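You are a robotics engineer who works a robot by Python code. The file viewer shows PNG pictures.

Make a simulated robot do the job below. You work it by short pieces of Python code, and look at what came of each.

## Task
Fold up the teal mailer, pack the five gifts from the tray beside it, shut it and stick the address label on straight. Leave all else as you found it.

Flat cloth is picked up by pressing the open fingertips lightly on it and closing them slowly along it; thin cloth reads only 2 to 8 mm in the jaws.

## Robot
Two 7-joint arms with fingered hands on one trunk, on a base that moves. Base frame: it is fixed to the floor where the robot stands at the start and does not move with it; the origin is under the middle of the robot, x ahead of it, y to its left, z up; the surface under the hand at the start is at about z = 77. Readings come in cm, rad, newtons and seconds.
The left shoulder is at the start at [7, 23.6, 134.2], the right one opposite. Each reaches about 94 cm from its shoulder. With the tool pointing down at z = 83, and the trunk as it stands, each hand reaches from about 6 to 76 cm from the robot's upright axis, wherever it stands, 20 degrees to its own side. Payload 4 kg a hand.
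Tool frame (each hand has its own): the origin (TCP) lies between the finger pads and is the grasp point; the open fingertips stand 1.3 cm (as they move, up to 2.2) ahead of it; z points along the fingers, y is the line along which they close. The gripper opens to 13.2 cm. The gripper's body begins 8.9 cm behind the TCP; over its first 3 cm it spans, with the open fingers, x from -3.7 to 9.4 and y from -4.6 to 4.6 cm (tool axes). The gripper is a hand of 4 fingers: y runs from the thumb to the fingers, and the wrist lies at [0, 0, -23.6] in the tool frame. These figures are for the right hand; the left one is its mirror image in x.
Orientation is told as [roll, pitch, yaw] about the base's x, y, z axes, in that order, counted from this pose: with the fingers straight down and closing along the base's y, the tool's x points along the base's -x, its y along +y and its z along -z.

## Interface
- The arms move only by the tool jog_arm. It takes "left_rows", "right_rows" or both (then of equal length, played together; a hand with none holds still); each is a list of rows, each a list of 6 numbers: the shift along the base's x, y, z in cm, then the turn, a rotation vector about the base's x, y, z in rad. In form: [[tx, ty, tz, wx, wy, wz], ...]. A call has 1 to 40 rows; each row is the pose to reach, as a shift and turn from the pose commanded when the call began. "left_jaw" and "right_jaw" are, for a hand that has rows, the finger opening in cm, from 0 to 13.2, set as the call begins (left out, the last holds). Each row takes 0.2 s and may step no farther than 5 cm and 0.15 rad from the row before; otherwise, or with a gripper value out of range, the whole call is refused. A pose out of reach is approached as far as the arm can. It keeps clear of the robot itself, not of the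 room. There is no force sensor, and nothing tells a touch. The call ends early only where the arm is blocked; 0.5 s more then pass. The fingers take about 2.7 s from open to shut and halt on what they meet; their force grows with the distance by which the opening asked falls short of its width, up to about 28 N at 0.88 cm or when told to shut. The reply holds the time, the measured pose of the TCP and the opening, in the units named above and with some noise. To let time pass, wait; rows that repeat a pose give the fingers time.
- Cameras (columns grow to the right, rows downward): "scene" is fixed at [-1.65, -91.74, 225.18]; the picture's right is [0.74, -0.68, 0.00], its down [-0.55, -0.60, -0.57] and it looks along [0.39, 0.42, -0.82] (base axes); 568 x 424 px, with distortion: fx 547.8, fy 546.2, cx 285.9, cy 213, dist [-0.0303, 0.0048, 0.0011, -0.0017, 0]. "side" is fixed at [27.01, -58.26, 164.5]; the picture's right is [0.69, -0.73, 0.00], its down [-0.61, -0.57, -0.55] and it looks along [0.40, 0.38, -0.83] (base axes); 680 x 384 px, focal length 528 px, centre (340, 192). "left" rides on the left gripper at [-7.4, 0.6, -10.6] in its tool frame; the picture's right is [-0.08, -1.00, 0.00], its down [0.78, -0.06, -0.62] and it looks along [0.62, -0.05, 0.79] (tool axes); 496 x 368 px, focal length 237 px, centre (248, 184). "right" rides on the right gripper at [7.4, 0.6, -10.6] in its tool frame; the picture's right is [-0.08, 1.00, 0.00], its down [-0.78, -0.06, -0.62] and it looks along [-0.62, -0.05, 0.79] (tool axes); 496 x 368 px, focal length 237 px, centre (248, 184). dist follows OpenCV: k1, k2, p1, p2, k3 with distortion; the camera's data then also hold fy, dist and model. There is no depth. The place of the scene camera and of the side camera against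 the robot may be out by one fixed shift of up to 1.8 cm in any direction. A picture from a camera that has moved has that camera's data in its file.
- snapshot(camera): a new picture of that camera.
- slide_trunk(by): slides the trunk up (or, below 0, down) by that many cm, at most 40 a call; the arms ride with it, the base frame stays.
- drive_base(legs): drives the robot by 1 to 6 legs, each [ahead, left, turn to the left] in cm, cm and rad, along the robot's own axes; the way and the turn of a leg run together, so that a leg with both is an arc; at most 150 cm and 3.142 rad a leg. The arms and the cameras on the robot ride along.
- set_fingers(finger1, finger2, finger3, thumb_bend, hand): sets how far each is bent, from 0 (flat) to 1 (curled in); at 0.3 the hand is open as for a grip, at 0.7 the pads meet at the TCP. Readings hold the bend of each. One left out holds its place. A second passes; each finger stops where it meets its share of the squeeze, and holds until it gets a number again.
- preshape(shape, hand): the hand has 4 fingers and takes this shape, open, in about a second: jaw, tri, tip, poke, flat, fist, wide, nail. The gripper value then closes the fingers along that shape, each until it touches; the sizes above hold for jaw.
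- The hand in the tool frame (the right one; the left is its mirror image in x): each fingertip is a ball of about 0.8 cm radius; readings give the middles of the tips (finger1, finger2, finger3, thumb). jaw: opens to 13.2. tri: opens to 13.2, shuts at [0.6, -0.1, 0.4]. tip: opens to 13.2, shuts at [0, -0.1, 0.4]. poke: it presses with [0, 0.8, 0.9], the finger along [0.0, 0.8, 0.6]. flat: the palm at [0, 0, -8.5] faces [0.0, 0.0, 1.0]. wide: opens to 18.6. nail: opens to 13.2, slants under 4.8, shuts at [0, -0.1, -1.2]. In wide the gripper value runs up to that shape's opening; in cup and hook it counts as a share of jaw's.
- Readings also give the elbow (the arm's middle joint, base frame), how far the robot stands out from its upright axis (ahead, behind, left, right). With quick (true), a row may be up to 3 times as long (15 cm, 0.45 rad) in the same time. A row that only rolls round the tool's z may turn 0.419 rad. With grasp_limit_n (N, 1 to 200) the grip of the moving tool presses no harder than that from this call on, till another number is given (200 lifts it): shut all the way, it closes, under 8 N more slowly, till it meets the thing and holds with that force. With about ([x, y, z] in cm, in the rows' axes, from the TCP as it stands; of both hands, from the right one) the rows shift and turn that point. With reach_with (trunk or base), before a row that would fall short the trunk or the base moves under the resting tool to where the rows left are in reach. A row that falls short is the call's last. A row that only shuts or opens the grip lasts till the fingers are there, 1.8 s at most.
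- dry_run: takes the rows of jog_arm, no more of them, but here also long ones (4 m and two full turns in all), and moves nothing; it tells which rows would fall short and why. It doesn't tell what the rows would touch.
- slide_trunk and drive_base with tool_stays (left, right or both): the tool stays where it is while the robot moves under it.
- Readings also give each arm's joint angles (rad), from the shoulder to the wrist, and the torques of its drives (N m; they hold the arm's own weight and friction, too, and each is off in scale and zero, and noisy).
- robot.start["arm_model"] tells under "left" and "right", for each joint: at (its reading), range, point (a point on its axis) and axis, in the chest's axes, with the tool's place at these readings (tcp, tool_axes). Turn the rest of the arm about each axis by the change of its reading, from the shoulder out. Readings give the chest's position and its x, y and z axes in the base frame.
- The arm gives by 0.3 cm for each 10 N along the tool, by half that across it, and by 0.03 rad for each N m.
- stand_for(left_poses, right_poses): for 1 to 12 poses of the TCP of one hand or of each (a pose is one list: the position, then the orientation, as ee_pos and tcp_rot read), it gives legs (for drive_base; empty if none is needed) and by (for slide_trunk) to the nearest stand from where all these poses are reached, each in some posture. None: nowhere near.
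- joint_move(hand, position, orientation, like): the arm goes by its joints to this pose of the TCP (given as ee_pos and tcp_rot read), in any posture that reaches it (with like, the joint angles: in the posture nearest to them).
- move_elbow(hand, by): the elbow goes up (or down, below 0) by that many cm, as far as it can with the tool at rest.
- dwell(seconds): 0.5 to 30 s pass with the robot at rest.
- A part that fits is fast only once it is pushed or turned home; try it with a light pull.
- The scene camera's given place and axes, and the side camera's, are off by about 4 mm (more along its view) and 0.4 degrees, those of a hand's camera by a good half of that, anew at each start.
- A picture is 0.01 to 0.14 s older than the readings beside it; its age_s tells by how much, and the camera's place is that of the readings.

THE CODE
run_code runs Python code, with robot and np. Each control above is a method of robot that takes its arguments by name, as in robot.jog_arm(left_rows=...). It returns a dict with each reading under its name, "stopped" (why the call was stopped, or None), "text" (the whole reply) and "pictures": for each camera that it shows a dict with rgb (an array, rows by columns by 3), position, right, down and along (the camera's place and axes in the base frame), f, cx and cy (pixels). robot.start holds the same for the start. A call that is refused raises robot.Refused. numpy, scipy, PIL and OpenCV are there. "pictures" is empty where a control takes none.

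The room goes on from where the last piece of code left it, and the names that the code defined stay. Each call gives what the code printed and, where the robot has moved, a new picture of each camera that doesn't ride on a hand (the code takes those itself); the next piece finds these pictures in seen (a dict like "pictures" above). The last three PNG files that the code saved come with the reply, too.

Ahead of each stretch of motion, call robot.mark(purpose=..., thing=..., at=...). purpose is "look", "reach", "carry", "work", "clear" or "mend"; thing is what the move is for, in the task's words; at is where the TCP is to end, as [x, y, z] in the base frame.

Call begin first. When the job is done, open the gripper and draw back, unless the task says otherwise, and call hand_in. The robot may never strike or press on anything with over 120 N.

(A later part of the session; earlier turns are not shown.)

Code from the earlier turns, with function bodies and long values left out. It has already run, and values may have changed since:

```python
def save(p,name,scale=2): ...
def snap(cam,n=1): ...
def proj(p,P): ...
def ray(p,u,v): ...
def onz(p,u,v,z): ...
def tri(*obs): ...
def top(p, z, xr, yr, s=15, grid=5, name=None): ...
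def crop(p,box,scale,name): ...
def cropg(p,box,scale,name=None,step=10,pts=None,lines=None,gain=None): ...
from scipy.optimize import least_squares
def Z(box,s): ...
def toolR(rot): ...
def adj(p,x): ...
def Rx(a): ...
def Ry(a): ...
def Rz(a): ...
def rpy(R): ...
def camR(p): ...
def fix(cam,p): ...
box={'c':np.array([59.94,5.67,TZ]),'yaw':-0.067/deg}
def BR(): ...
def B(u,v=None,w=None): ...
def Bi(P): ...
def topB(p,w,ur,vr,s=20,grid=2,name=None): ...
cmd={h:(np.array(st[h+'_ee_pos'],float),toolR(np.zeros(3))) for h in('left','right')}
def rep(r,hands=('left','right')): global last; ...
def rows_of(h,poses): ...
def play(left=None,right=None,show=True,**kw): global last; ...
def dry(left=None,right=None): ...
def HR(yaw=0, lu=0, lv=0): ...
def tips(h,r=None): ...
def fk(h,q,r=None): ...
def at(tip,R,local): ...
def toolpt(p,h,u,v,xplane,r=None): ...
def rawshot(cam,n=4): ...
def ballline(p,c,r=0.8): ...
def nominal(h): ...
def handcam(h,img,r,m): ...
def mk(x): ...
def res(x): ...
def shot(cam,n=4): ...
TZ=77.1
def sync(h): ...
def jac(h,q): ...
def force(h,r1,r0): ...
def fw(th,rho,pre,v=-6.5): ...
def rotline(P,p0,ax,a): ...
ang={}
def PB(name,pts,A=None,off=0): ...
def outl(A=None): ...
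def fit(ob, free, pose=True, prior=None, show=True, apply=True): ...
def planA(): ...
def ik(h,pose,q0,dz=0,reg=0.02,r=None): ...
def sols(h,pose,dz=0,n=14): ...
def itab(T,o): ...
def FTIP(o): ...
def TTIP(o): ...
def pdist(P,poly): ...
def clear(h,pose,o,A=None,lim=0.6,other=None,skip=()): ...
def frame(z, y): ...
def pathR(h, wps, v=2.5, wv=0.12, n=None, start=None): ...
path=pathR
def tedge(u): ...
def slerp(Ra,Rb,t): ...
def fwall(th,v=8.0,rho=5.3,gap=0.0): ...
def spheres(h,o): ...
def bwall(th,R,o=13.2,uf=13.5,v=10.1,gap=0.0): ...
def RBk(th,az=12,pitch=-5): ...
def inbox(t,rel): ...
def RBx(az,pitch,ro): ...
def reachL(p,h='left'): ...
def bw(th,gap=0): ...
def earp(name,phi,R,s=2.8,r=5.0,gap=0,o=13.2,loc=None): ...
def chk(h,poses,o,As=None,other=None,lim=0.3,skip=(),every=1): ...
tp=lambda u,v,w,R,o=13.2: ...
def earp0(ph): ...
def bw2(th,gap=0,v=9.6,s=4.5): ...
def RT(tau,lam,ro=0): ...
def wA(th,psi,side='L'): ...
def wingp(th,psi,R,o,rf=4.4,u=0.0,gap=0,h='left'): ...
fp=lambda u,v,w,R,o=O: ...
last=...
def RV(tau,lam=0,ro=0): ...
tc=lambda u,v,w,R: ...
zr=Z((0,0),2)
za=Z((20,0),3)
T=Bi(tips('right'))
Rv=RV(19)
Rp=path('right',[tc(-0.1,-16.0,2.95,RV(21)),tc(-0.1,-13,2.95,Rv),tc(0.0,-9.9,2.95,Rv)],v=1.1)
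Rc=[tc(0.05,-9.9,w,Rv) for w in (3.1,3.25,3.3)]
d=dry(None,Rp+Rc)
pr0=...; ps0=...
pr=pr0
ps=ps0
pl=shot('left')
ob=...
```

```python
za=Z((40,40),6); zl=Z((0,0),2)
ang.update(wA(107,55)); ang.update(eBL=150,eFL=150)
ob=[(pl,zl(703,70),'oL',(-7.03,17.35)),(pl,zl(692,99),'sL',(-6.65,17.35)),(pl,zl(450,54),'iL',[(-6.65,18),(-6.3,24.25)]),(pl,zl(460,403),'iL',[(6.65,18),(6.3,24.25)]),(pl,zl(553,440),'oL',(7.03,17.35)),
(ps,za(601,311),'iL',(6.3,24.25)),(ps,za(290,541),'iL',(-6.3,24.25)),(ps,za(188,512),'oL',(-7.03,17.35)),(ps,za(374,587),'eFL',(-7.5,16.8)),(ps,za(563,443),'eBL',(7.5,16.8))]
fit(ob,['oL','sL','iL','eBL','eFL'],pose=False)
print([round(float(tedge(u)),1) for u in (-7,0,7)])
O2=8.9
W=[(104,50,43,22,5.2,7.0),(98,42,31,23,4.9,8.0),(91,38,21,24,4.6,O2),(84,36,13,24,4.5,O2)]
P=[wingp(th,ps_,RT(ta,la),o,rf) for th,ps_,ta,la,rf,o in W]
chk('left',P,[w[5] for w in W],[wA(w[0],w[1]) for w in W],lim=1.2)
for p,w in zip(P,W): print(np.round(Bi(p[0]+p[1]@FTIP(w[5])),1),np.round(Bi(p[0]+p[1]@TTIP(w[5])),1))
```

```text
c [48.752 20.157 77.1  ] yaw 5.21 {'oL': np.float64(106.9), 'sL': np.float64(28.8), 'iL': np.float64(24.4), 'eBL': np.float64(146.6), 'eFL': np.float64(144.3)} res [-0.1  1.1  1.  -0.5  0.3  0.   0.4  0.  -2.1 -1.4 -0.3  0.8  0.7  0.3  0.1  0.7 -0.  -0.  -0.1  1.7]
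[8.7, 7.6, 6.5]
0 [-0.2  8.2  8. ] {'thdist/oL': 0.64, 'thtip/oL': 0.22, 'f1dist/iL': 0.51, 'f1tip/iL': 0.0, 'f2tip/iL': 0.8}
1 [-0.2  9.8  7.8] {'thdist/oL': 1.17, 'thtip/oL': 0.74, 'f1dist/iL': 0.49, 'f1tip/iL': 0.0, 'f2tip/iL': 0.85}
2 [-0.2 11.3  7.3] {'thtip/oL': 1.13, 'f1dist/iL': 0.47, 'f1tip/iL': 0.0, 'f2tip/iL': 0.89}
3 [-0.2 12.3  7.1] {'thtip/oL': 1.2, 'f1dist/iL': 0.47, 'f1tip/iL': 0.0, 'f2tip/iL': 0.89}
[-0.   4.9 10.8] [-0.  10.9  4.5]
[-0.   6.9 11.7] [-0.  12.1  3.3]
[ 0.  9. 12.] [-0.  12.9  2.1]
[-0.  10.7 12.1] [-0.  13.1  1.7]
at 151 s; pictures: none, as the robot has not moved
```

```python
W=[(104,50,43,22,5.2),(98,42,30,23,4.9),(91,38,18,24,4.6),(83,35,8,24,4.4)]
P=[wingp(th,ps_,RT(ta,la),o,rf) for (th,ps_,ta,la,rf),o in zip(W,(7,8,O2,O2))]
Lq=path('left',P,v=1.3,wv=0.1)
Rq=path('right',[(cmd['right'][0]+BR()@[0,-0.6,0],cmd['right'][1])],n=2)
d=dry(Lq,Rq)
if 'every row' in d['text']:
    robot.mark(purpose='mend',thing='left side wall of the mailer',at=[float(x) for x in Lq[-1][0]])
    r=play(Lq,Rq,left_jaw=O2)
    print(Bi(tips('right')).round(2)); print(Bi(tips('left')).round(2))
    ps=shot('side'); pc=shot('scene'); pl=shot('left'); pr=shot('right')
    ang.update(wA(83,35)); ang.update(eBL=90,eFL=90)
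    cropg(pr,(0,0,496,368),2,'c.png',lines=outl(),gain=0.7)
    cropg(pl,(0,0,496,368),2,'b.png',lines=outl(),gain=0.7)
    cropg(ps,(40,40,220,190),6,'a.png',lines=outl(),gain=0.6)
```

```text
every row is in reach
left fingertips at the last pose, as now bent (base frame): [[45.8, 30.1, 87.7], [47.7, 31.3, 87.7], [49.7, 32.4, 87.7], [47.6, 32.4, 79.9]]
right fingertips at the last pose, as now bent (base frame): [[59.7, 7.5, 82.6], [59.9, 6.7, 80.4], [60.0, 6.1, 78.2], [39.5, 4.7, 80.6]]
left pos [47.47 32.39 84.07] err [0.04 0.11 0.12] roterr [-0.005 -0.002  0.003] w 8.61 box [-0.17 12.3   6.97]
   q [-0.234, 0.744, -0.105, 1.785, -0.707, 0.463, 0.34] tau [5.3, 10.68, 4.93, 4.39, -0.48, 0.57, 0.07]
right pos [49.53  7.   80.01] err [-0.14 -0.12 -0.04] roterr [0.002 0.001 0.006] w 18.43 box [ -0.42 -13.17   2.91]
   q [0.744, 0.775, -1.159, 1.358, -0.857, 0.703, 1.901] tau [17.32, 3.38, 9.43, 2.93, 0.96, 0.52, -0.07]
['clock: 153.1', "left joints allow a turn about the tool's z of: [3.665, -2.967]", "right joints allow a turn about the tool's z of: [1.396, -5.76]"]
[[  9.54 -13.53   5.44]
 [  9.73 -14.55   3.34]
 [  9.69 -15.16   1.19]
 [-10.82 -14.73   3.5 ]]
[[-2.01 10.2  12.44]
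 [ 0.07 11.1  12.07]
 [ 2.13 12.12 11.85]
 [-0.   12.58  1.97]]
at 153 s; pictures: scene, side, c.png, b.png, a.png
```

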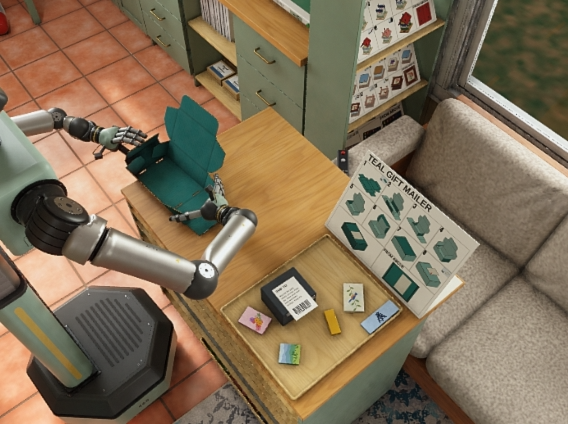

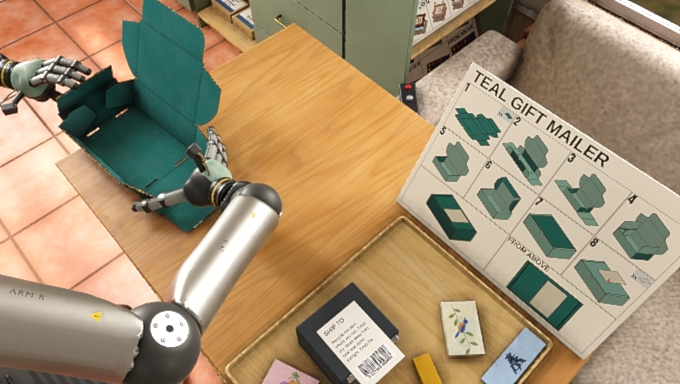

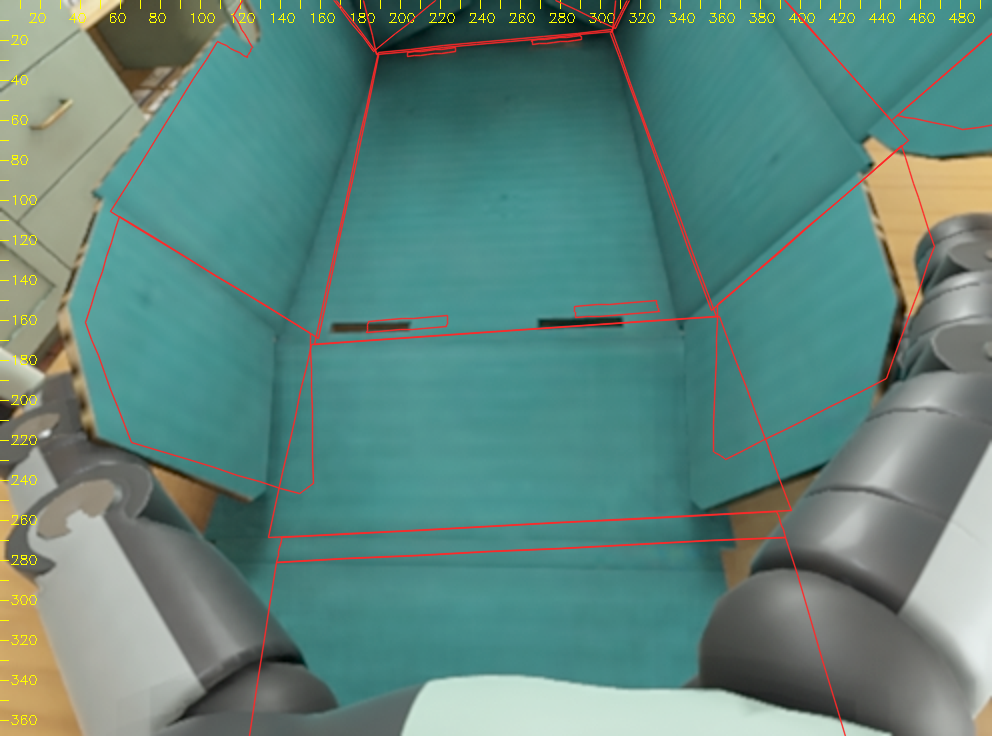

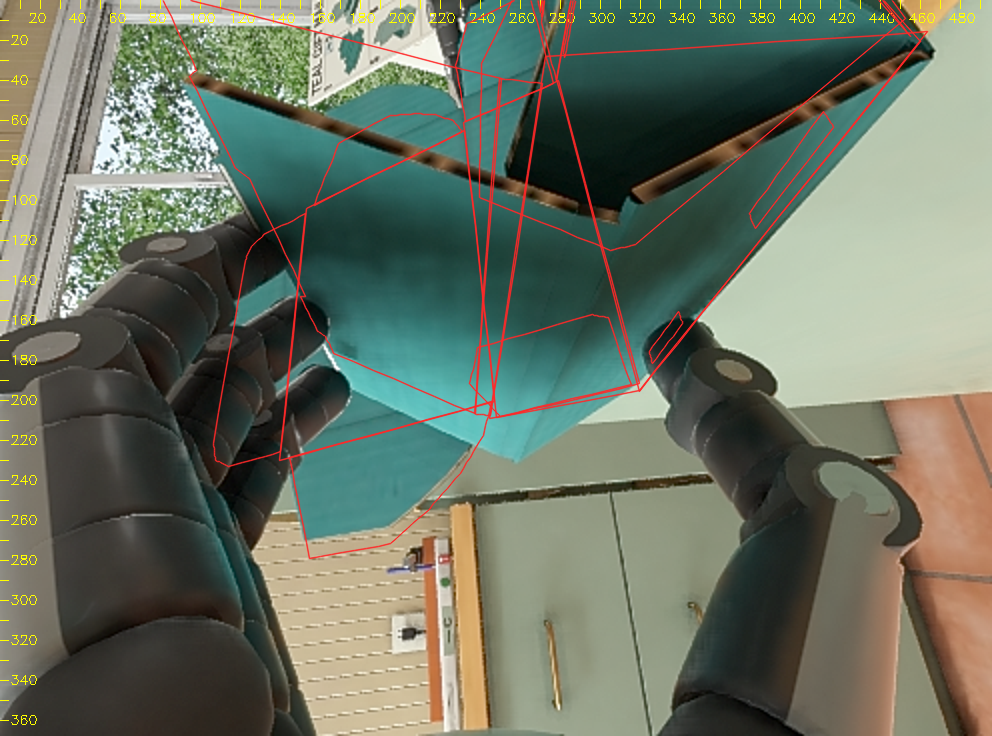

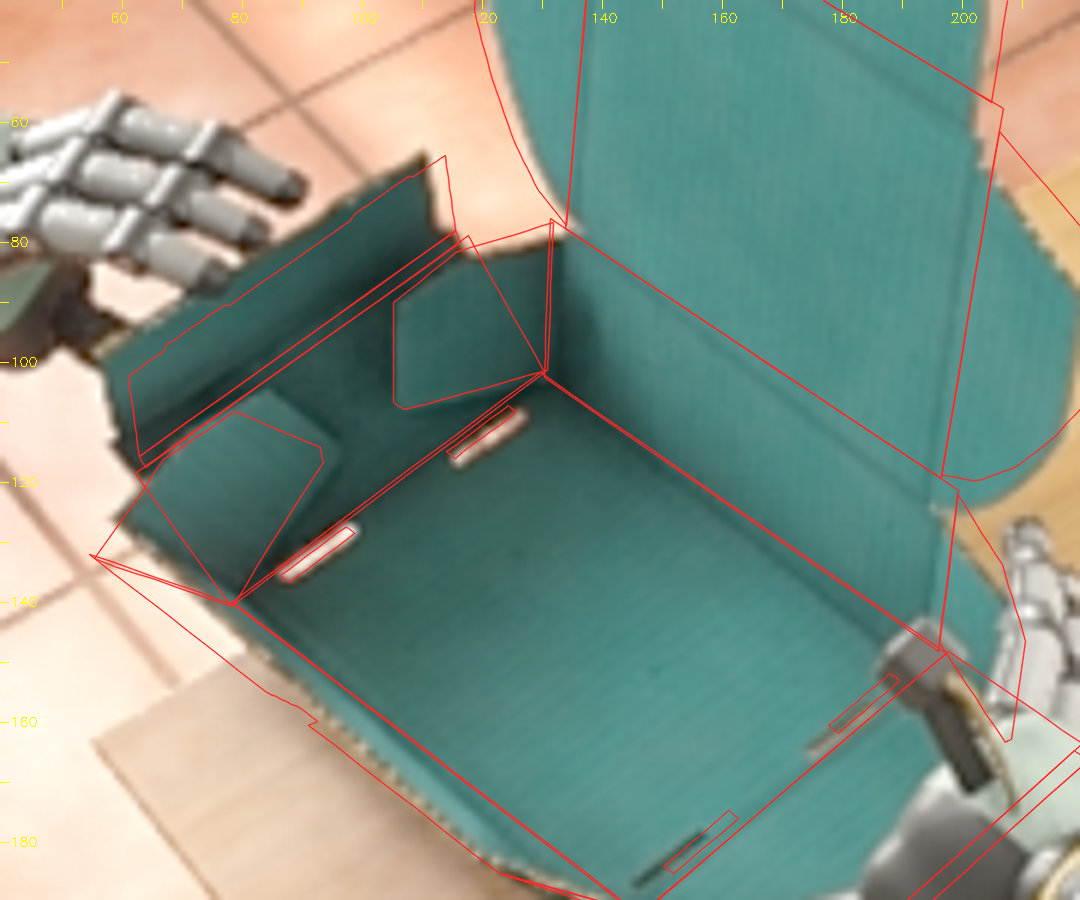

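```python
def fit6(ob,free,apply=True,tilt=True):
    c0=box['c'].copy(); y0=box['yaw']
    def st(x):
        A=dict(ang); A.update(dict(zip(free,x[6:]))); return A,c0+x[:3],Rz(y0+x[3])@Rx(x[4])@Ry(x[5])
    def rs(x):
        A,c,R=st(x); r=[]
        for cam,uv,pn,ab in ob:
            q=proj(cam,c+PB(pn,ab,A,0.08)@R.T)
            if len(q)==1: r+=list(q[0]-uv)
            else: d=q[1]-q[0]; d/=np.linalg.norm(d); e=np.array(uv)-q[0]; r+=[d[0]*e[1]-d[1]*e[0],0]
        k=0.02 if tilt else 100
        return np.r_[r,(x[6:]-x0[6:])*0.005,x[:2]*0.02,x[2]*k,x[3]*0.02,x[4:6]*k]
    x0=np.r_[np.zeros(6),[ang.get(k,0) for k in free]]
    s=least_squares(rs,x0,loss='soft_l1',f_scale=1.5); A,c,R=st(s.x)
    print('c',c.round(2),'yaw',round(y0+s.x[3],2),'roll,pitch',s.x[4:6].round(1),{k:round(float(A[k]),1) for k in free},'res',np.round(s.fun[:2*len(ob)],1))
    if apply: ang.update(A); box['c']=np.r_[c[:2],TZ]; box['yaw']=y0+s.x[3]
    return c,R
ang.update(wA(70,48))
ob=[(pr,zr(371,327),'floor',(-3.67,-10.17)),(pr,zr(581,322),'floor',(3.67,-10.17)),(pr,zr(735,547),'oR',(7.03,-17.35)),
(pr,zr(254,501),'eFR',(-7.7,-16.95)),(pr,zr(88,436),'eFR',(-11.65,-16.95)),(pr,zr(61,312),'eFR',(-13.05,-14.5)),(pr,zr(94,194),'F',(-13.5,-10.5)),
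(pr,zr(703,510),'eBR',(7.7,-16.95)),(pr,zr(875,428),'eBR',(11.65,-16.95)),(pr,zr(903,268),'eBR',(13.05,-14.5)),(pr,zr(873,163),'Bk',(13.45,-10.5)),
(ps,za(112,518),'F',(-13.5,10.5)),(ps,za(318,553),'floor',(-3.67,10.17)),(ps,za(488,438),'floor',(3.67,10.17)),(ps,za(670,860),'floor',(-3.67,-10.17)),(ps,za(426,152),'iL',(6.3,24.25)),(ps,za(92,350),'iL',(-6.3,24.25)),(ps,za(583,230),'lid',(13.45,9.65)),
(ps,za(340,455),'eFL',(-7.5,16.8)),(ps,za(262,392),'eFL',(-11.65,16.95)),(ps,za(400,413),'eBL',(7.5,16.8)),
(pl,zl(187,78),'iL',(-6.3,24.25)),(pl,zl(620,221),'sL',(-6.65,17.35)),(pl,zl(639,204),'oL',(-7.03,17.35)),(pl,zl(517,461),'oL',(7.03,17.35)),(pl,zl(932,55),'oL',(-7.03,10.8)),(pl,zl(335,378),'iL',(6.3,24.25))]
fit6(ob,['F','Bk','eFR','eBR','oL','sL','iL','eFL','eBL'])
cropg(pr,(0,0,496,368),2,'c.png',lines=outl(),gain=0.7)
cropg(pl,(0,0,496,368),2,'b.png',lines=outl(),gain=0.7)
cropg(ps,(20,0,290,250),4,'a.png',lines=outl(),gain=0.6)
print(Bi(tips('right')).round(2)); print(Bi(tips('left')).round(2)); print(clear('left',cmd['left'],O2,lim=1))
```

```text
c [48.25 19.85 77.12] yaw 1.27 roll,pitch [-0.1 -1.2] {'F': 71.4, 'Bk': 64.0, 'eFR': 15.1, 'eBR': 11.3, 'oL': 62.0, 'sL': 41.1, 'iL': 15.3, 'eFL': 83.3, 'eBL': 89.6} res [ 1.4 -0.2  0.7 -0.7 -0.1 -3.5 -2.8 -2.5  1.3  0.1 -1.3 -0.7  1.1 -0.4  0.2 -3.2 -6.2  6.8  1.4 13.1  0.1 -1.4 -0.7  1.1  0.9  0.1  1.  -0.5  0.6
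  1.  -0.8 -0.3  0.4  1.9 -0.1  1.  -0.2 -0.3 -0.   0.7  0.9 -1.2  0.  -0.1  5.5  0.3 -0.6 -1.2 -5.  -2.1 -1.7 -0.5  6.3  3.9]
[[ 10.95 -12.54   5.44]
 [ 11.21 -13.55   3.34]
 [ 11.22 -14.16   1.19]
 [ -9.28 -15.14   3.5 ]]
[[-2.2  10.33 12.44]
 [-0.19 11.37 12.07]
 [ 1.79 12.53 11.85]
 [-0.36 12.84  1.97]]
{'thdist/oL': 0.56, 'thtip/oL': 0.2, 'f1mid/iL': 0.98, 'f1dist/iL': -0.81, 'f1tip/iL': -0.3, 'f2dist/iL': -0.03, 'f2tip/iL': -0.49, 'f3dist/iL': 0.97, 'f3tip/iL': 0.51}
at 153 s; pictures: c.png, b.png, a.png
```

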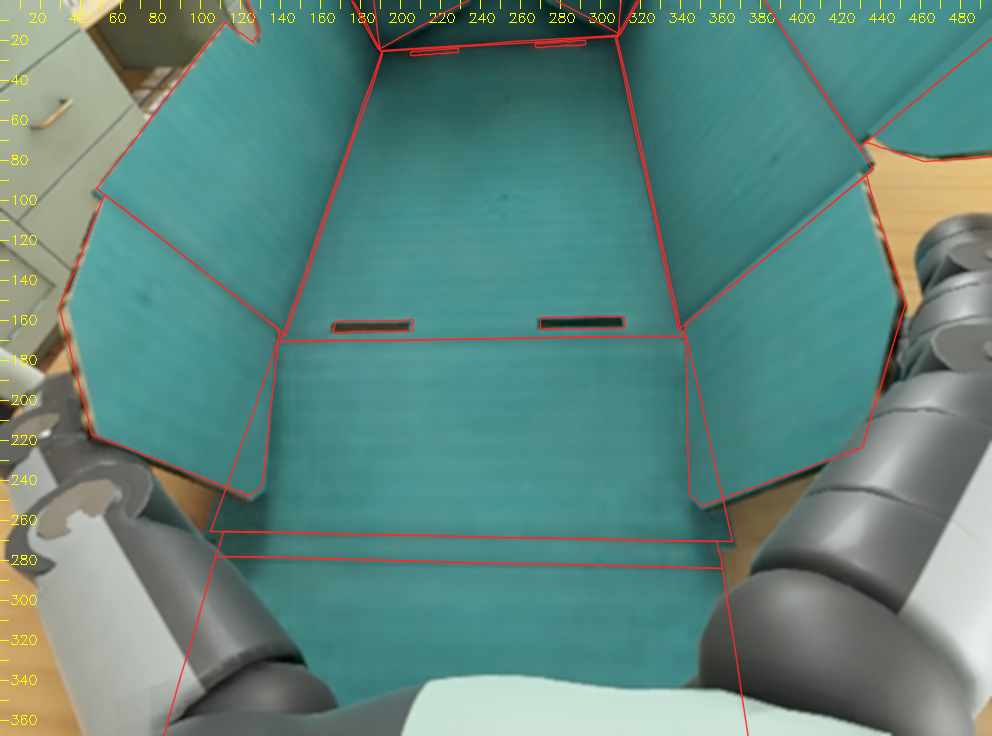

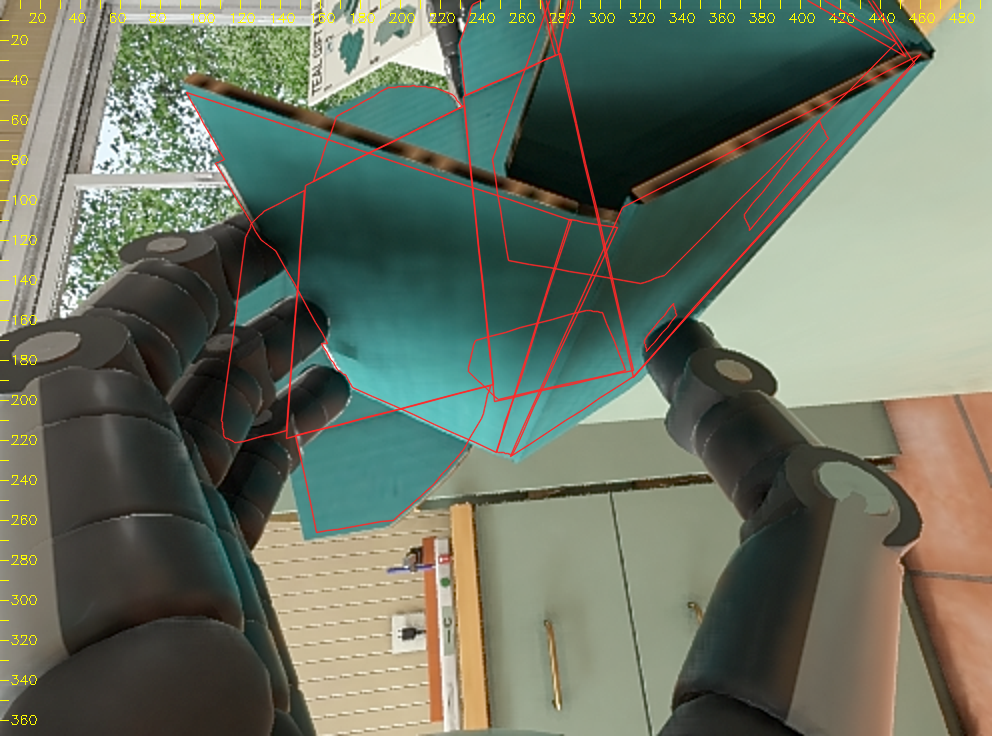

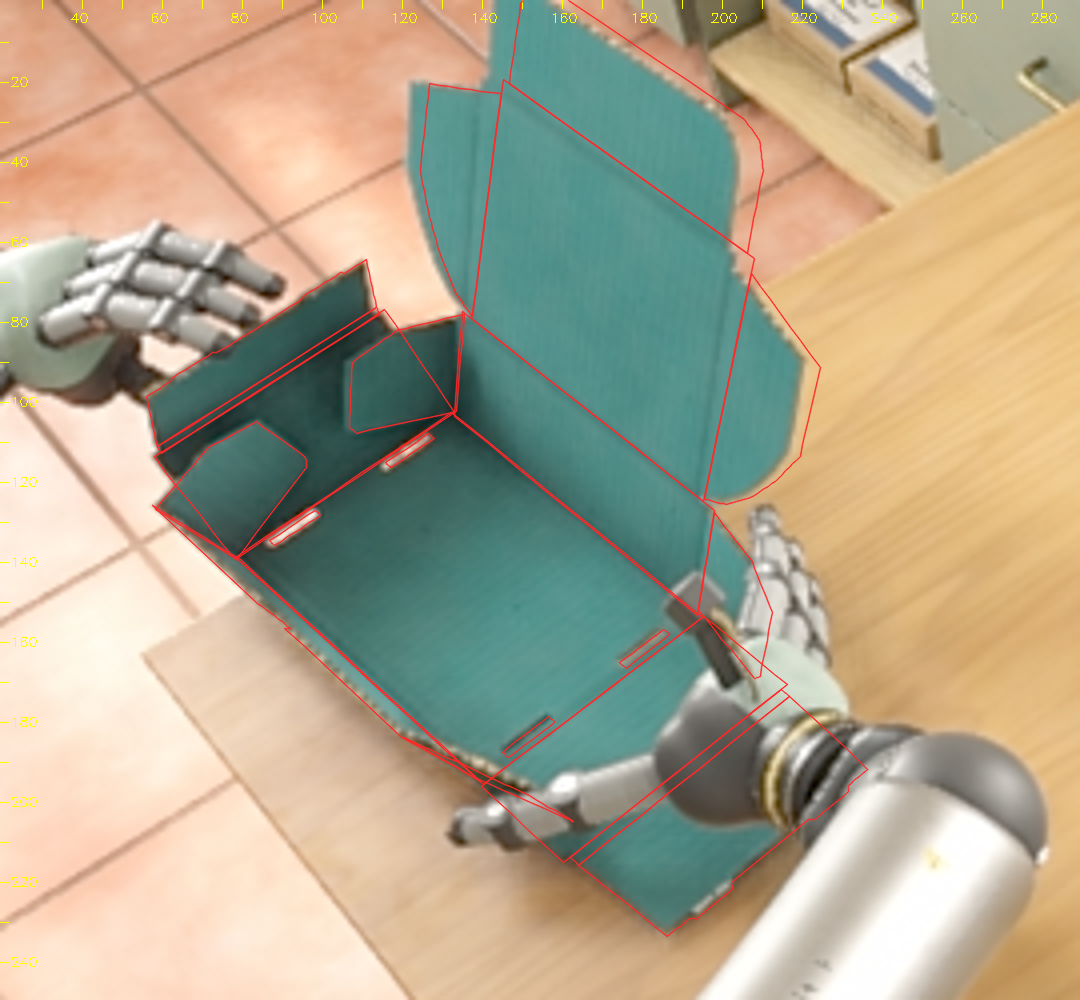

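```python
ang.update(Bk=66,lid=-1,sL=28,iL=28)
O3=8.0
W=[(68,56,12,23,4.8),(76,56,17,23,4.5),(82,56,21,23,4.5)]
P=[wingp(th,ps_,RT(ta,la),O3,rf) for th,ps_,ta,la,rf in W]
chk('left',P,O3,[wA(w[0],w[1]) for w in W],lim=1.0)
for p in P: print(np.round(Bi(p[0]+p[1]@FTIP(O3)),1),np.round(Bi(p[0]+p[1]@TTIP(O3)),1))
print(np.round(Bi(cmd['right'][0]),2))
Rv=RV(19)
Lq=path('left',P,v=0.9,wv=0.08); Rq=path('right',[tc(0.15,-14.0,3.45,Rv)],n=4)
print(len(Lq)); dry(Lq,Rq);
```

```text
0 [-0.2 13.4  7.2] {'f1dist/iL': 0.5, 'f1tip/iL': 0.0, 'f2tip/iL': 0.83}
1 [-0.2 12.4  7.2] {'f1dist/iL': 0.5, 'f1tip/iL': 0.0, 'f2tip/iL': 0.81}
2 [-0.2 11.5  7.2] {'thtip/oL': 0.78, 'f1dist/iL': 0.5, 'f1tip/iL': 0.0, 'f2tip/iL': 0.8}
[ 0.  11.9 11.8] [-0.  14.1  2.3]
[ 0.  10.5 11.6] [-0.  13.5  2.3]
[ 0.   9.3 11.5] [-0.  12.9  2.4]
[  1.13 -12.76   2.95]
5
every row is in reach
left fingertips at the last pose, as now bent (base frame): [[46.0, 28.0, 89.2], [48.1, 29.0, 89.0], [50.1, 30.0, 89.1], [47.9, 32.7, 79.4]]
right fingertips at the last pose, as now bent (base frame): [[58.7, 5.8, 83.0], [58.9, 4.9, 80.9], [59.0, 4.2, 78.7], [38.4, 4.0, 81.1]]
at 153 s; pictures: scene, side
```

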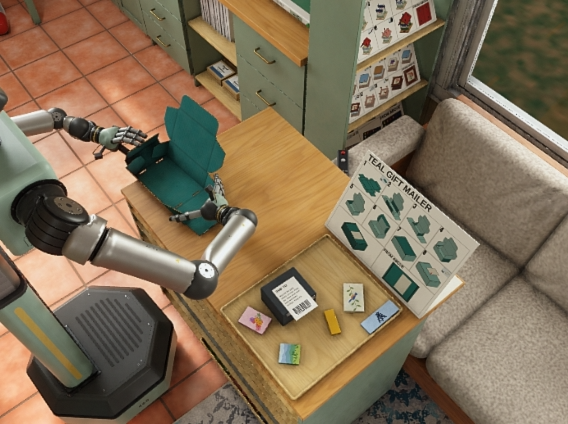

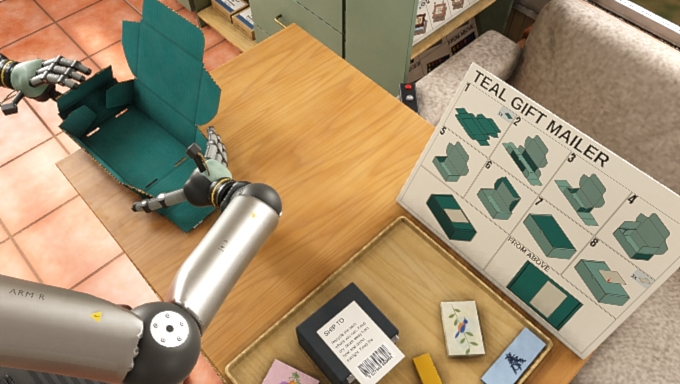

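```python
W=[(68,56,9,23,4.8),(76,56,13,23,4.5),(82,56,16.5,23,4.5)]
P=[wingp(th,ps_,RT(ta,la),O3,rf) for th,ps_,ta,la,rf in W]
Lq=path('left',P,v=0.9,wv=0.08)
Rq=Rq+[Rq[-1]]*5
robot.mark(purpose='work',thing='right ears of the mailer',at=[float(x) for x in Rq[-1][0]])
r=play(Lq,Rq,left_jaw=O3,right_jaw=7.4)
print(Bi(tips('right')).round(2)); print(Bi(tips('left')).round(2))
ps=shot('side'); pc=shot('scene'); pl=shot('left'); pr=shot('right')
ang.update(wA(82,56)); ang.update(eBR=64,eFR=62,Bk=69,F=74)
cropg(pr,(0,0,496,368),2,'c.png',lines=outl(),gain=0.7)
cropg(pl,(0,0,496,368),2,'b.png',lines=outl(),gain=0.7)
cropg(ps,(20,0,290,250),4,'a.png',lines=outl(),gain=0.6)
```

```text
left pos [47.92 30.9  84.25] err [ 0.12 -0.05  0.14] roterr [-0.009 -0.     0.   ] w 7.95 box [-0.09 11.05  7.15]
   q [-0.129, 0.806, -0.176, 1.826, -0.778, 0.346, 0.353] tau [7.15, 11.52, 6.35, 4.05, 0.54, 0.36, 0.07]
right pos [48.66  5.78 80.39] err [-0.05 -0.08 -0.16] roterr [-0.001  0.004  0.004] w 16.18 box [  0.1  -14.08   3.29]
   q [0.661, 0.843, -1.089, 1.461, -0.803, 0.656, 1.958] tau [15.91, 5.85, 9.99, 3.47, 0.94, 0.63, -0.03]
['clock: 156.2', "left joints allow a turn about the tool's z of: [3.665, -2.793]", "right joints allow a turn about the tool's z of: [1.222, -5.76]"]
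[[  9.08 -13.75   5.6 ]
 [  9.5  -14.66   3.48]
 [  5.75 -14.19   0.84]
 [ -9.58 -15.15   3.7 ]]
[[-1.99  8.32 11.81]
 [ 0.16  9.3  11.59]
 [ 2.3  10.31 11.59]
 [ 0.05 12.    2.51]]
at 156 s; pictures: scene, side, c.png, b.png, a.png
```

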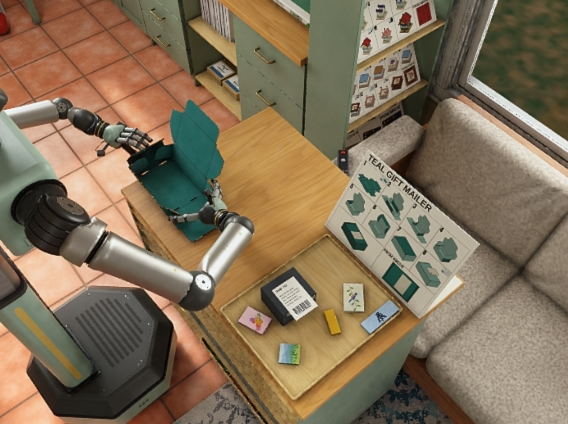

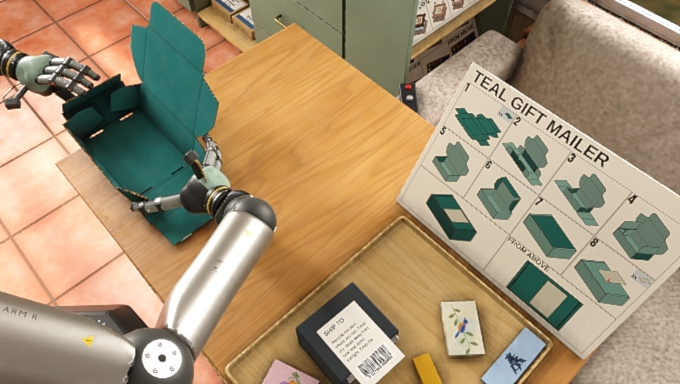

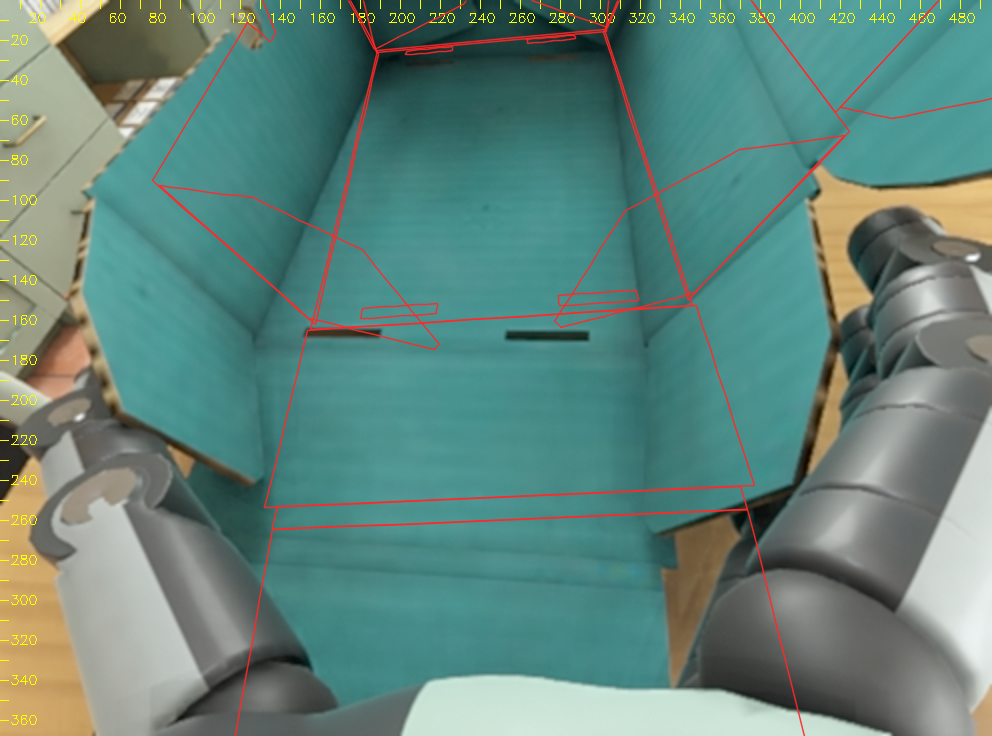

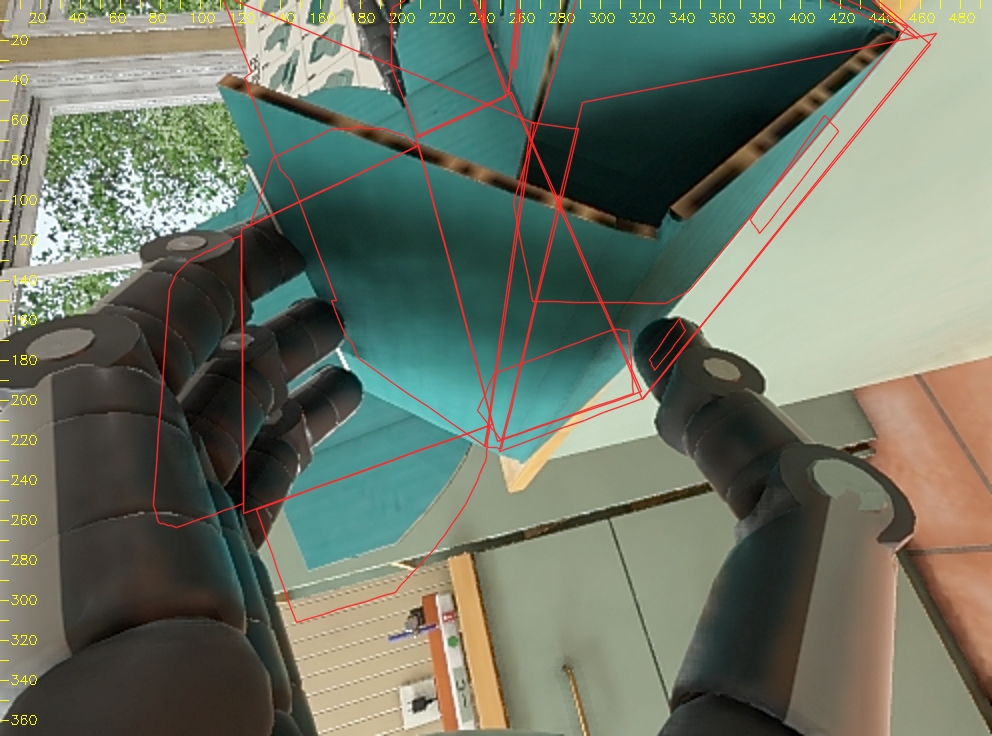

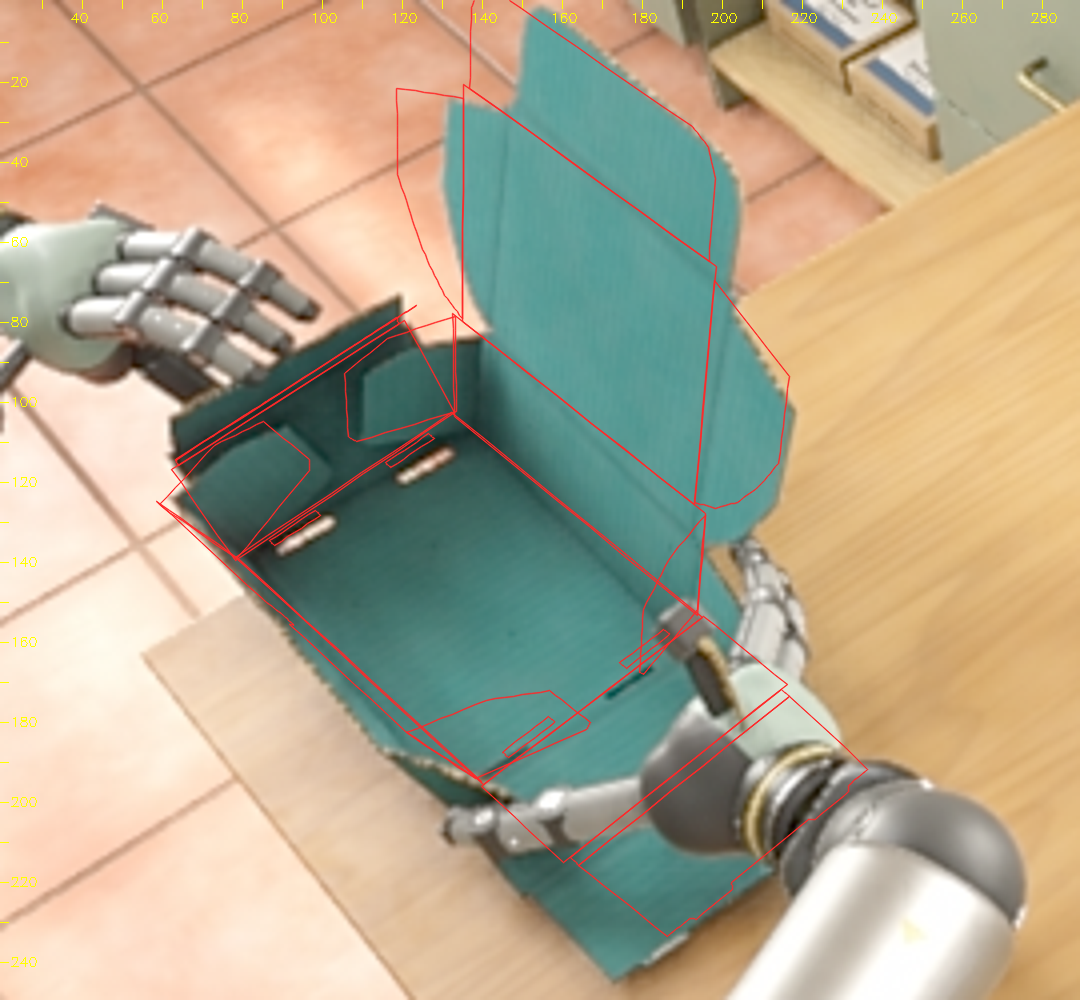

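```python
print(last['text'])
za=Z((20,0),4)
ang.update(wA(62,62)); ang.update(eBR=15,eFR=15,Bk=66,F=72)
ob=[(pr,zr(342,332),'floor',(-3.67,-10.17)),(pr,zr(547,336),'floor',(3.67,-10.17)),(pr,zr(677,567),'oR',(7.03,-17.35)),
(pr,zr(252,487),'eFR',(-7.7,-16.95)),(pr,zr(113,418),'eFR',(-11.65,-16.95)),(pr,zr(78,295),'eFR',(-13.05,-14.5)),(pr,zr(85,190),'F',(-13.5,-10.5)),
(pr,zr(660,537),'eBR',(7.7,-16.95)),(pr,zr(802,484),'eBR',(11.65,-16.95)),(pr,zr(835,312),'eBR',(13.05,-14.5)),(pr,zr(820,186),'Bk',(13.45,-10.5)),
(ps,za(170,497),'F',(-13.5,10.5)),(ps,za(306,536),'floor',(-3.67,10.17)),(ps,za(425,465),'floor',(3.67,10.17)),(ps,za(629,683),'floor',(3.67,-10.17)),(ps,za(400,294),'iL',(6.3,24.25)),(ps,za(170,417),'iL',(-6.3,24.25)),(ps,za(615,981),'iR',(-6.3,-24.25)),
(ps,za(447,98),'dL',(24.1,15.2)),(ps,za(795,410),'dR',(24.1,-15.2)),
(ps,za(331,473),'eFL',(-7.5,16.8)),(ps,za(287,426),'eFL',(-11.65,16.95)),(ps,za(365,446),'eBL',(7.5,16.8)),
(pl,zl(219,83),'iL',(-6.3,24.25)),(pl,zl(657,238),'sL',(-6.65,17.35)),(pl,zl(680,220),'oL',(-7.03,17.35)),(pl,zl(520,460),'oL',(7.03,17.35)),(pl,zl(900,38),'oL',(-7.03,10.8)),(pl,zl(348,372),'iL',(6.3,24.25))]
cc,RR=fit6(ob,['F','Bk','eFR','eBR','oL','sL','iL','eFL','eBL','lid'])
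print(((tips('right')-cc)@RR).round(2)); print(((tips('left')-cc)@RR).round(2))
cropg(pr,(0,0,496,368),2,'c.png',lines=outl(),gain=0.7)
cropg(pc,(110,90,260,250),6,'b.png',lines=outl(),gain=0.7)
cropg(ps,(110,130,240,250),8,'a.png',gain=0.6)
```

```text
clock: 156.2
left_ee_pos: [47.92, 30.9, 84.25]
left_tcp_rot: [1.313, 0.108, -2.732]
left_width: 7.95
left_shape: jaw
left_bend: [0.43, 0.46, 0.47, 0.47]
left_fingertips: [[-2.28, 5.23, 0.5], [0.05, 4.75, 0.52], [2.4, 4.47, 0.47], [-0.02, -4.72, 0.39]]
left_joint angles: [-0.129, 0.806, -0.176, 1.826, -0.778, 0.346, 0.353]
left_joint torques: [7.15, 11.52, 6.35, 4.05, 0.54, 0.36, 0.07]
left_elbow: [7.11, 63.19, 98.71]
right_ee_pos: [48.66, 5.78, 80.39]
right_tcp_rot: [-0.013, 1.238, -1.557]
right_width: 16.18
right_shape: wide
right_bend: [0.16, 0.11, 0.41, 0.0]
right_fingertips: [[2.32, 8.98, -0.49], [0.01, 9.4, -0.66], [-2.34, 5.66, 0.66], [0.01, -9.68, -1.1]]
right_joint angles: [0.661, 0.843, -1.089, 1.461, -0.803, 0.656, 1.958]
right_joint torques: [15.91, 5.85, 9.99, 3.47, 0.94, 0.63, -0.03]
right_elbow: [23.59, -32.68, 104.19]
left joints allow a turn about the tool's z of: [3.665, -2.793]
right joints allow a turn about the tool's z of: [1.222, -5.76]
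trunk travel left (down, up): [-71.2, 22.8]
robot x, y, heading: [-0.17, 15.28, -0.003]
stands out: [59.1, 28.8, 56.3, 55.7]
chest position: [0.37, 14.96, 123.27]
chest axes: [[1.0, -0.0001, -0.0024], [0.0001, 1.0, 0.0], [0.0024, 0.0, 1.0]]
c [47.46 18.48 77.27] yaw -4.82 roll,pitch [-0.4 -1.4] {'F': 79.0, 'Bk': 65.3, 'eFR': 25.4, 'eBR': 6.5, 'oL': 60.6, 'sL': 55.9, 'iL': 9.7, 'eFL': 79.3, 'eBL': 88.7, 'lid': -0.6} res [ 1.4 -0.4  0.9 -1.6 -0.4 -2.4 -1.5 -2.2  1.1 -1.1 -2.4  0.8  1.6 -0.6  0.1 -2.2 -1.9  0.6  3.1 10.3 -0.9 -1.3  1.3  0.1  1.1 -0.3  1.7 -0.6  1.4
  0.6 -0.3 -0.9 -0.4  0.6  0.5  2.1  0.7  0.3 -0.3  3.7 -0.  -0.2  0.1  0.1  1.2 -1.   0.4 -0.1  6.1 -0.4 -1.3 -0.5 -3.9 -1.4 -2.3 -1.2  2.6  6.8]
[[ 11.29 -11.3    5.09]
 [ 11.75 -12.15   2.94]
 [  7.9  -12.07   0.4 ]
 [ -7.16 -14.67   3.61]]
[[-1.91  9.41 11.75]
 [ 0.12 10.63 11.49]
 [ 2.15 11.85 11.45]
 [-0.5  13.36  2.45]]
at 156 s; pictures: c.png, b.png, a.png
```

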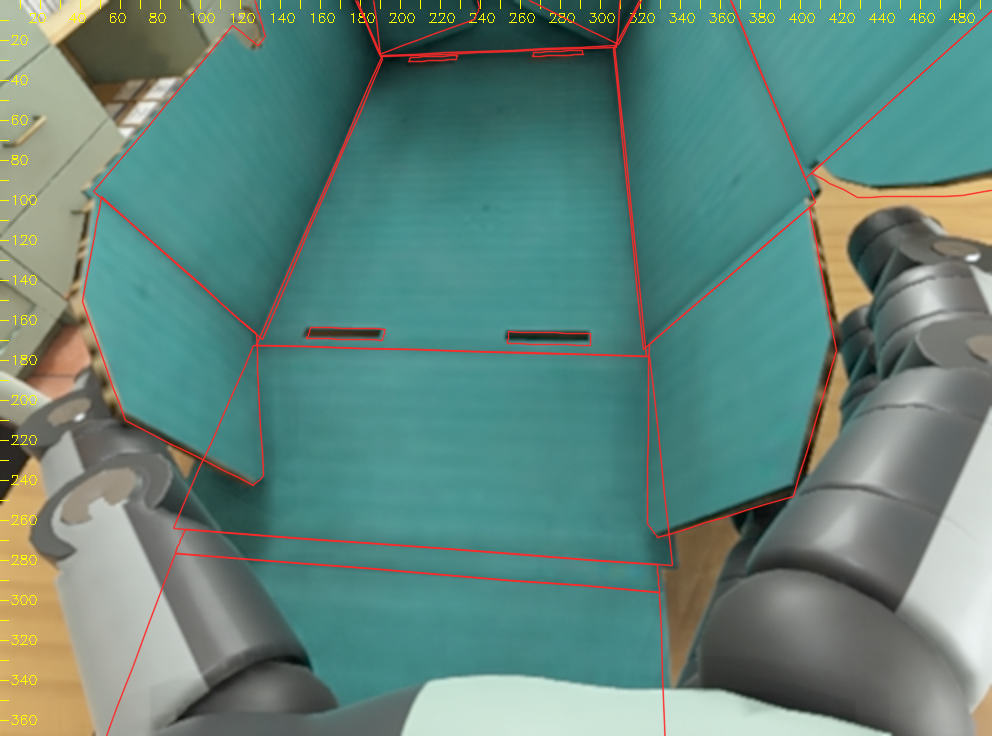

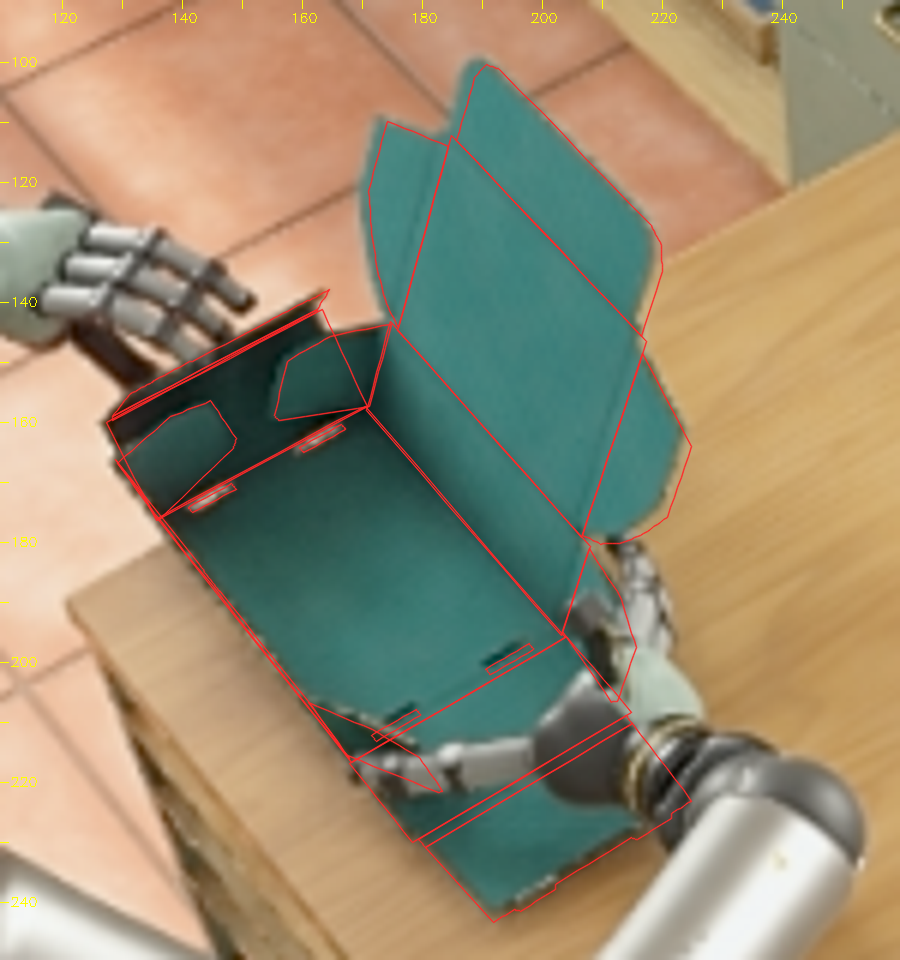

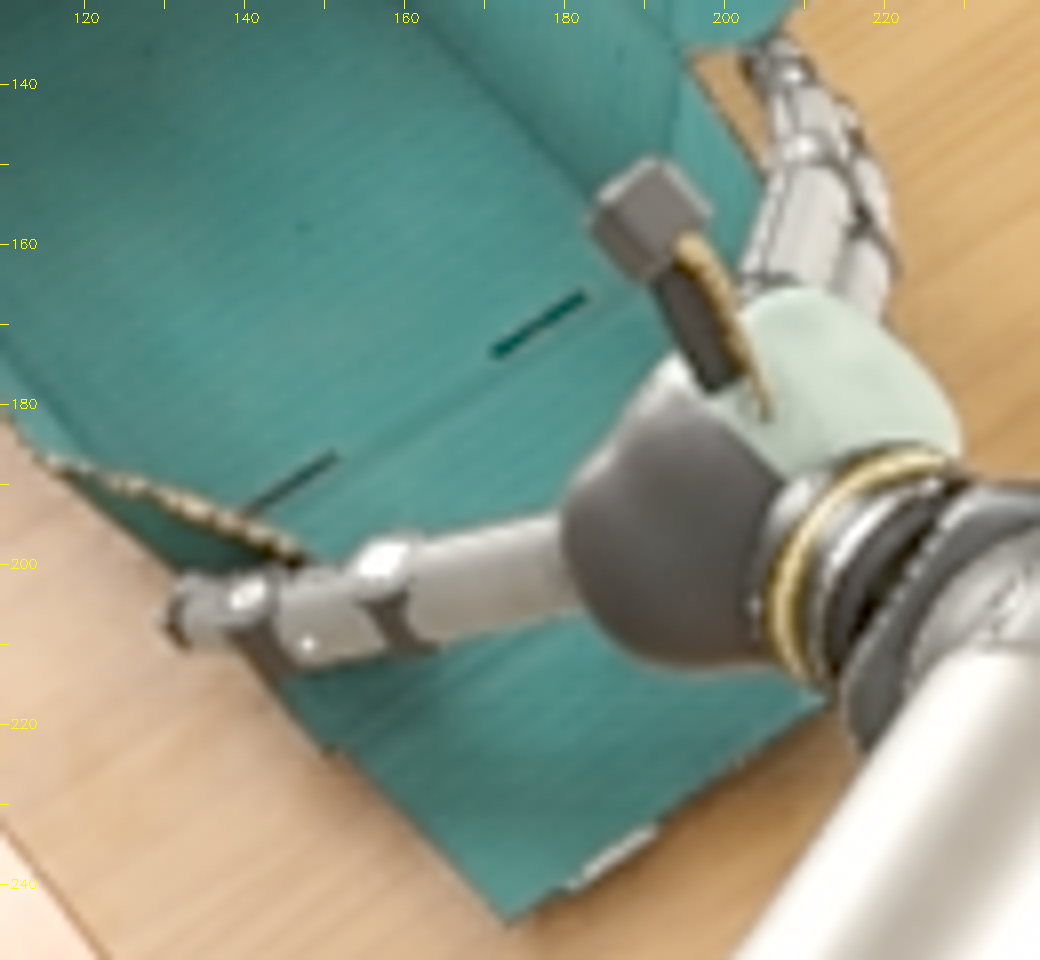

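```python
ang.update(sL=28,iL=28,oL=60,eFR=12,eBR=8,F=74)
O4=8.6
def tipsof(h,pose,o):
    nm,S=spheres(h,o); I=[i for i,n in enumerate(nm) if n.endswith('tip')]
    return Bi(pose[0]+S[I,:3]@pose[1].T),S[I,3]
Rpin=RT(85.5,20)
pin=lambda w:tp(-0.8,6.6,w,Rpin,O4)
T,rr=tipsof('left',pin(1.07),O4); print(T.round(2),(T[:,2]-rr).round(2))
wps=[tp(-0.5,16.8,4.6,RT(28,23),O4),tp(-0.6,16.0,11,RT(52,23),O4),tp(-0.8,11.5,15,RT(72,22),O4),tp(-0.8,7.4,12.5,RT(83,21),O4),pin(3.2)]
Lq=path('left',wps,v=2.8,wv=0.13)
print(len(Lq)); chk('left',Lq,O4,lim=0.9,other=('right',cmd['right'],13.2))
dry(Lq+[pin(0.2)])
q=np.array(last['left_joint angles'])
for p in Lq[::3]+[pin(0.2)]:
    q,e,el=ik('left',p,q); print(np.round(q,2),round(e,2),np.round(el))
```

```text
[[-2.92 -3.8   1.  ]
 [-0.76 -3.74  1.78]
 [ 1.4  -3.68  2.56]
 [-0.8   6.6   1.07]] [0.2  0.98 1.76 0.2 ]
16
0 [-0.7 12.9  7.3] {'thtip/oL': 0.89, 'f1mid/iL': 0.19, 'f1dist/iL': -0.39, 'f1tip/iL': 0.64, 'f2dist/iL': -0.61, 'f2tip/iL': -0.41, 'f3dist/iL': 0.14, 'f3tip/iL': -0.31}
1 [-0.7 14.   8.2] {'f1dist/iL': -0.45, 'f1tip/iL': -0.35, 'f2dist/iL': 0.26, 'f2tip/iL': -0.2, 'f3tip/iL': 0.64}
2 [-0.7 14.7  9.5] {'f1dist/iL': 0.52, 'f1tip/iL': 0.15, 'f2tip/iL': 0.87}
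3 [-0.7 14.3 11.1] {}
4 [-0.7 13.5 12.7] {}
5 [-0.8 12.5 14.1] {}
6 [-0.8 11.2 15.3] {}
7 [-0.9  9.2 16.4] {}
8 [-1.  7. 17.] {}
9 [-1.   4.6 16.2] {}
10 [-1.   2.5 14.2] {}
11 [-1.   1.9 12. ] {}
12 [-0.9  1.6  9.6] {}
13 [-0.9  1.4  6.8] {}
14 [-0.9  1.4  4.7] {}
15 [-0.9  1.4  4. ] {}
every row is in reach
left fingertips at the last pose, as now bent (base frame): [[44.2, 14.8, 77.3], [46.4, 15.1, 78.1], [48.6, 15.3, 78.9], [47.2, 24.6, 77.4]]
[-0.1   0.83 -0.18  1.82 -0.8   0.34  0.36] 0.0 [ 8. 64. 99.]
[ 0.06  0.98 -0.21  1.99 -0.97  0.13  0.47] 0.0 [ 11.  67. 104.]
[ 0.47  0.92 -0.41  2.23 -1.33 -0.29  0.83] 0.0 [ 19.  65. 105.]
[ 1.36  0.7  -1.35  2.26 -1.47 -0.42  1.44] 0.0 [ 35.  58. 118.]
[ 1.37  0.48 -1.57  2.1  -1.47 -0.56  1.51] 0.0 [ 38.  52. 117.]
[ 1.27  0.47 -1.64  2.01 -1.35 -0.66  1.39] 0.0 [ 38.  51. 114.]
[ 1.22  0.47 -1.67  1.95 -1.26 -0.71  1.31] 0.0 [ 37.  52. 112.]
at 156 s; pictures: scene, side
```

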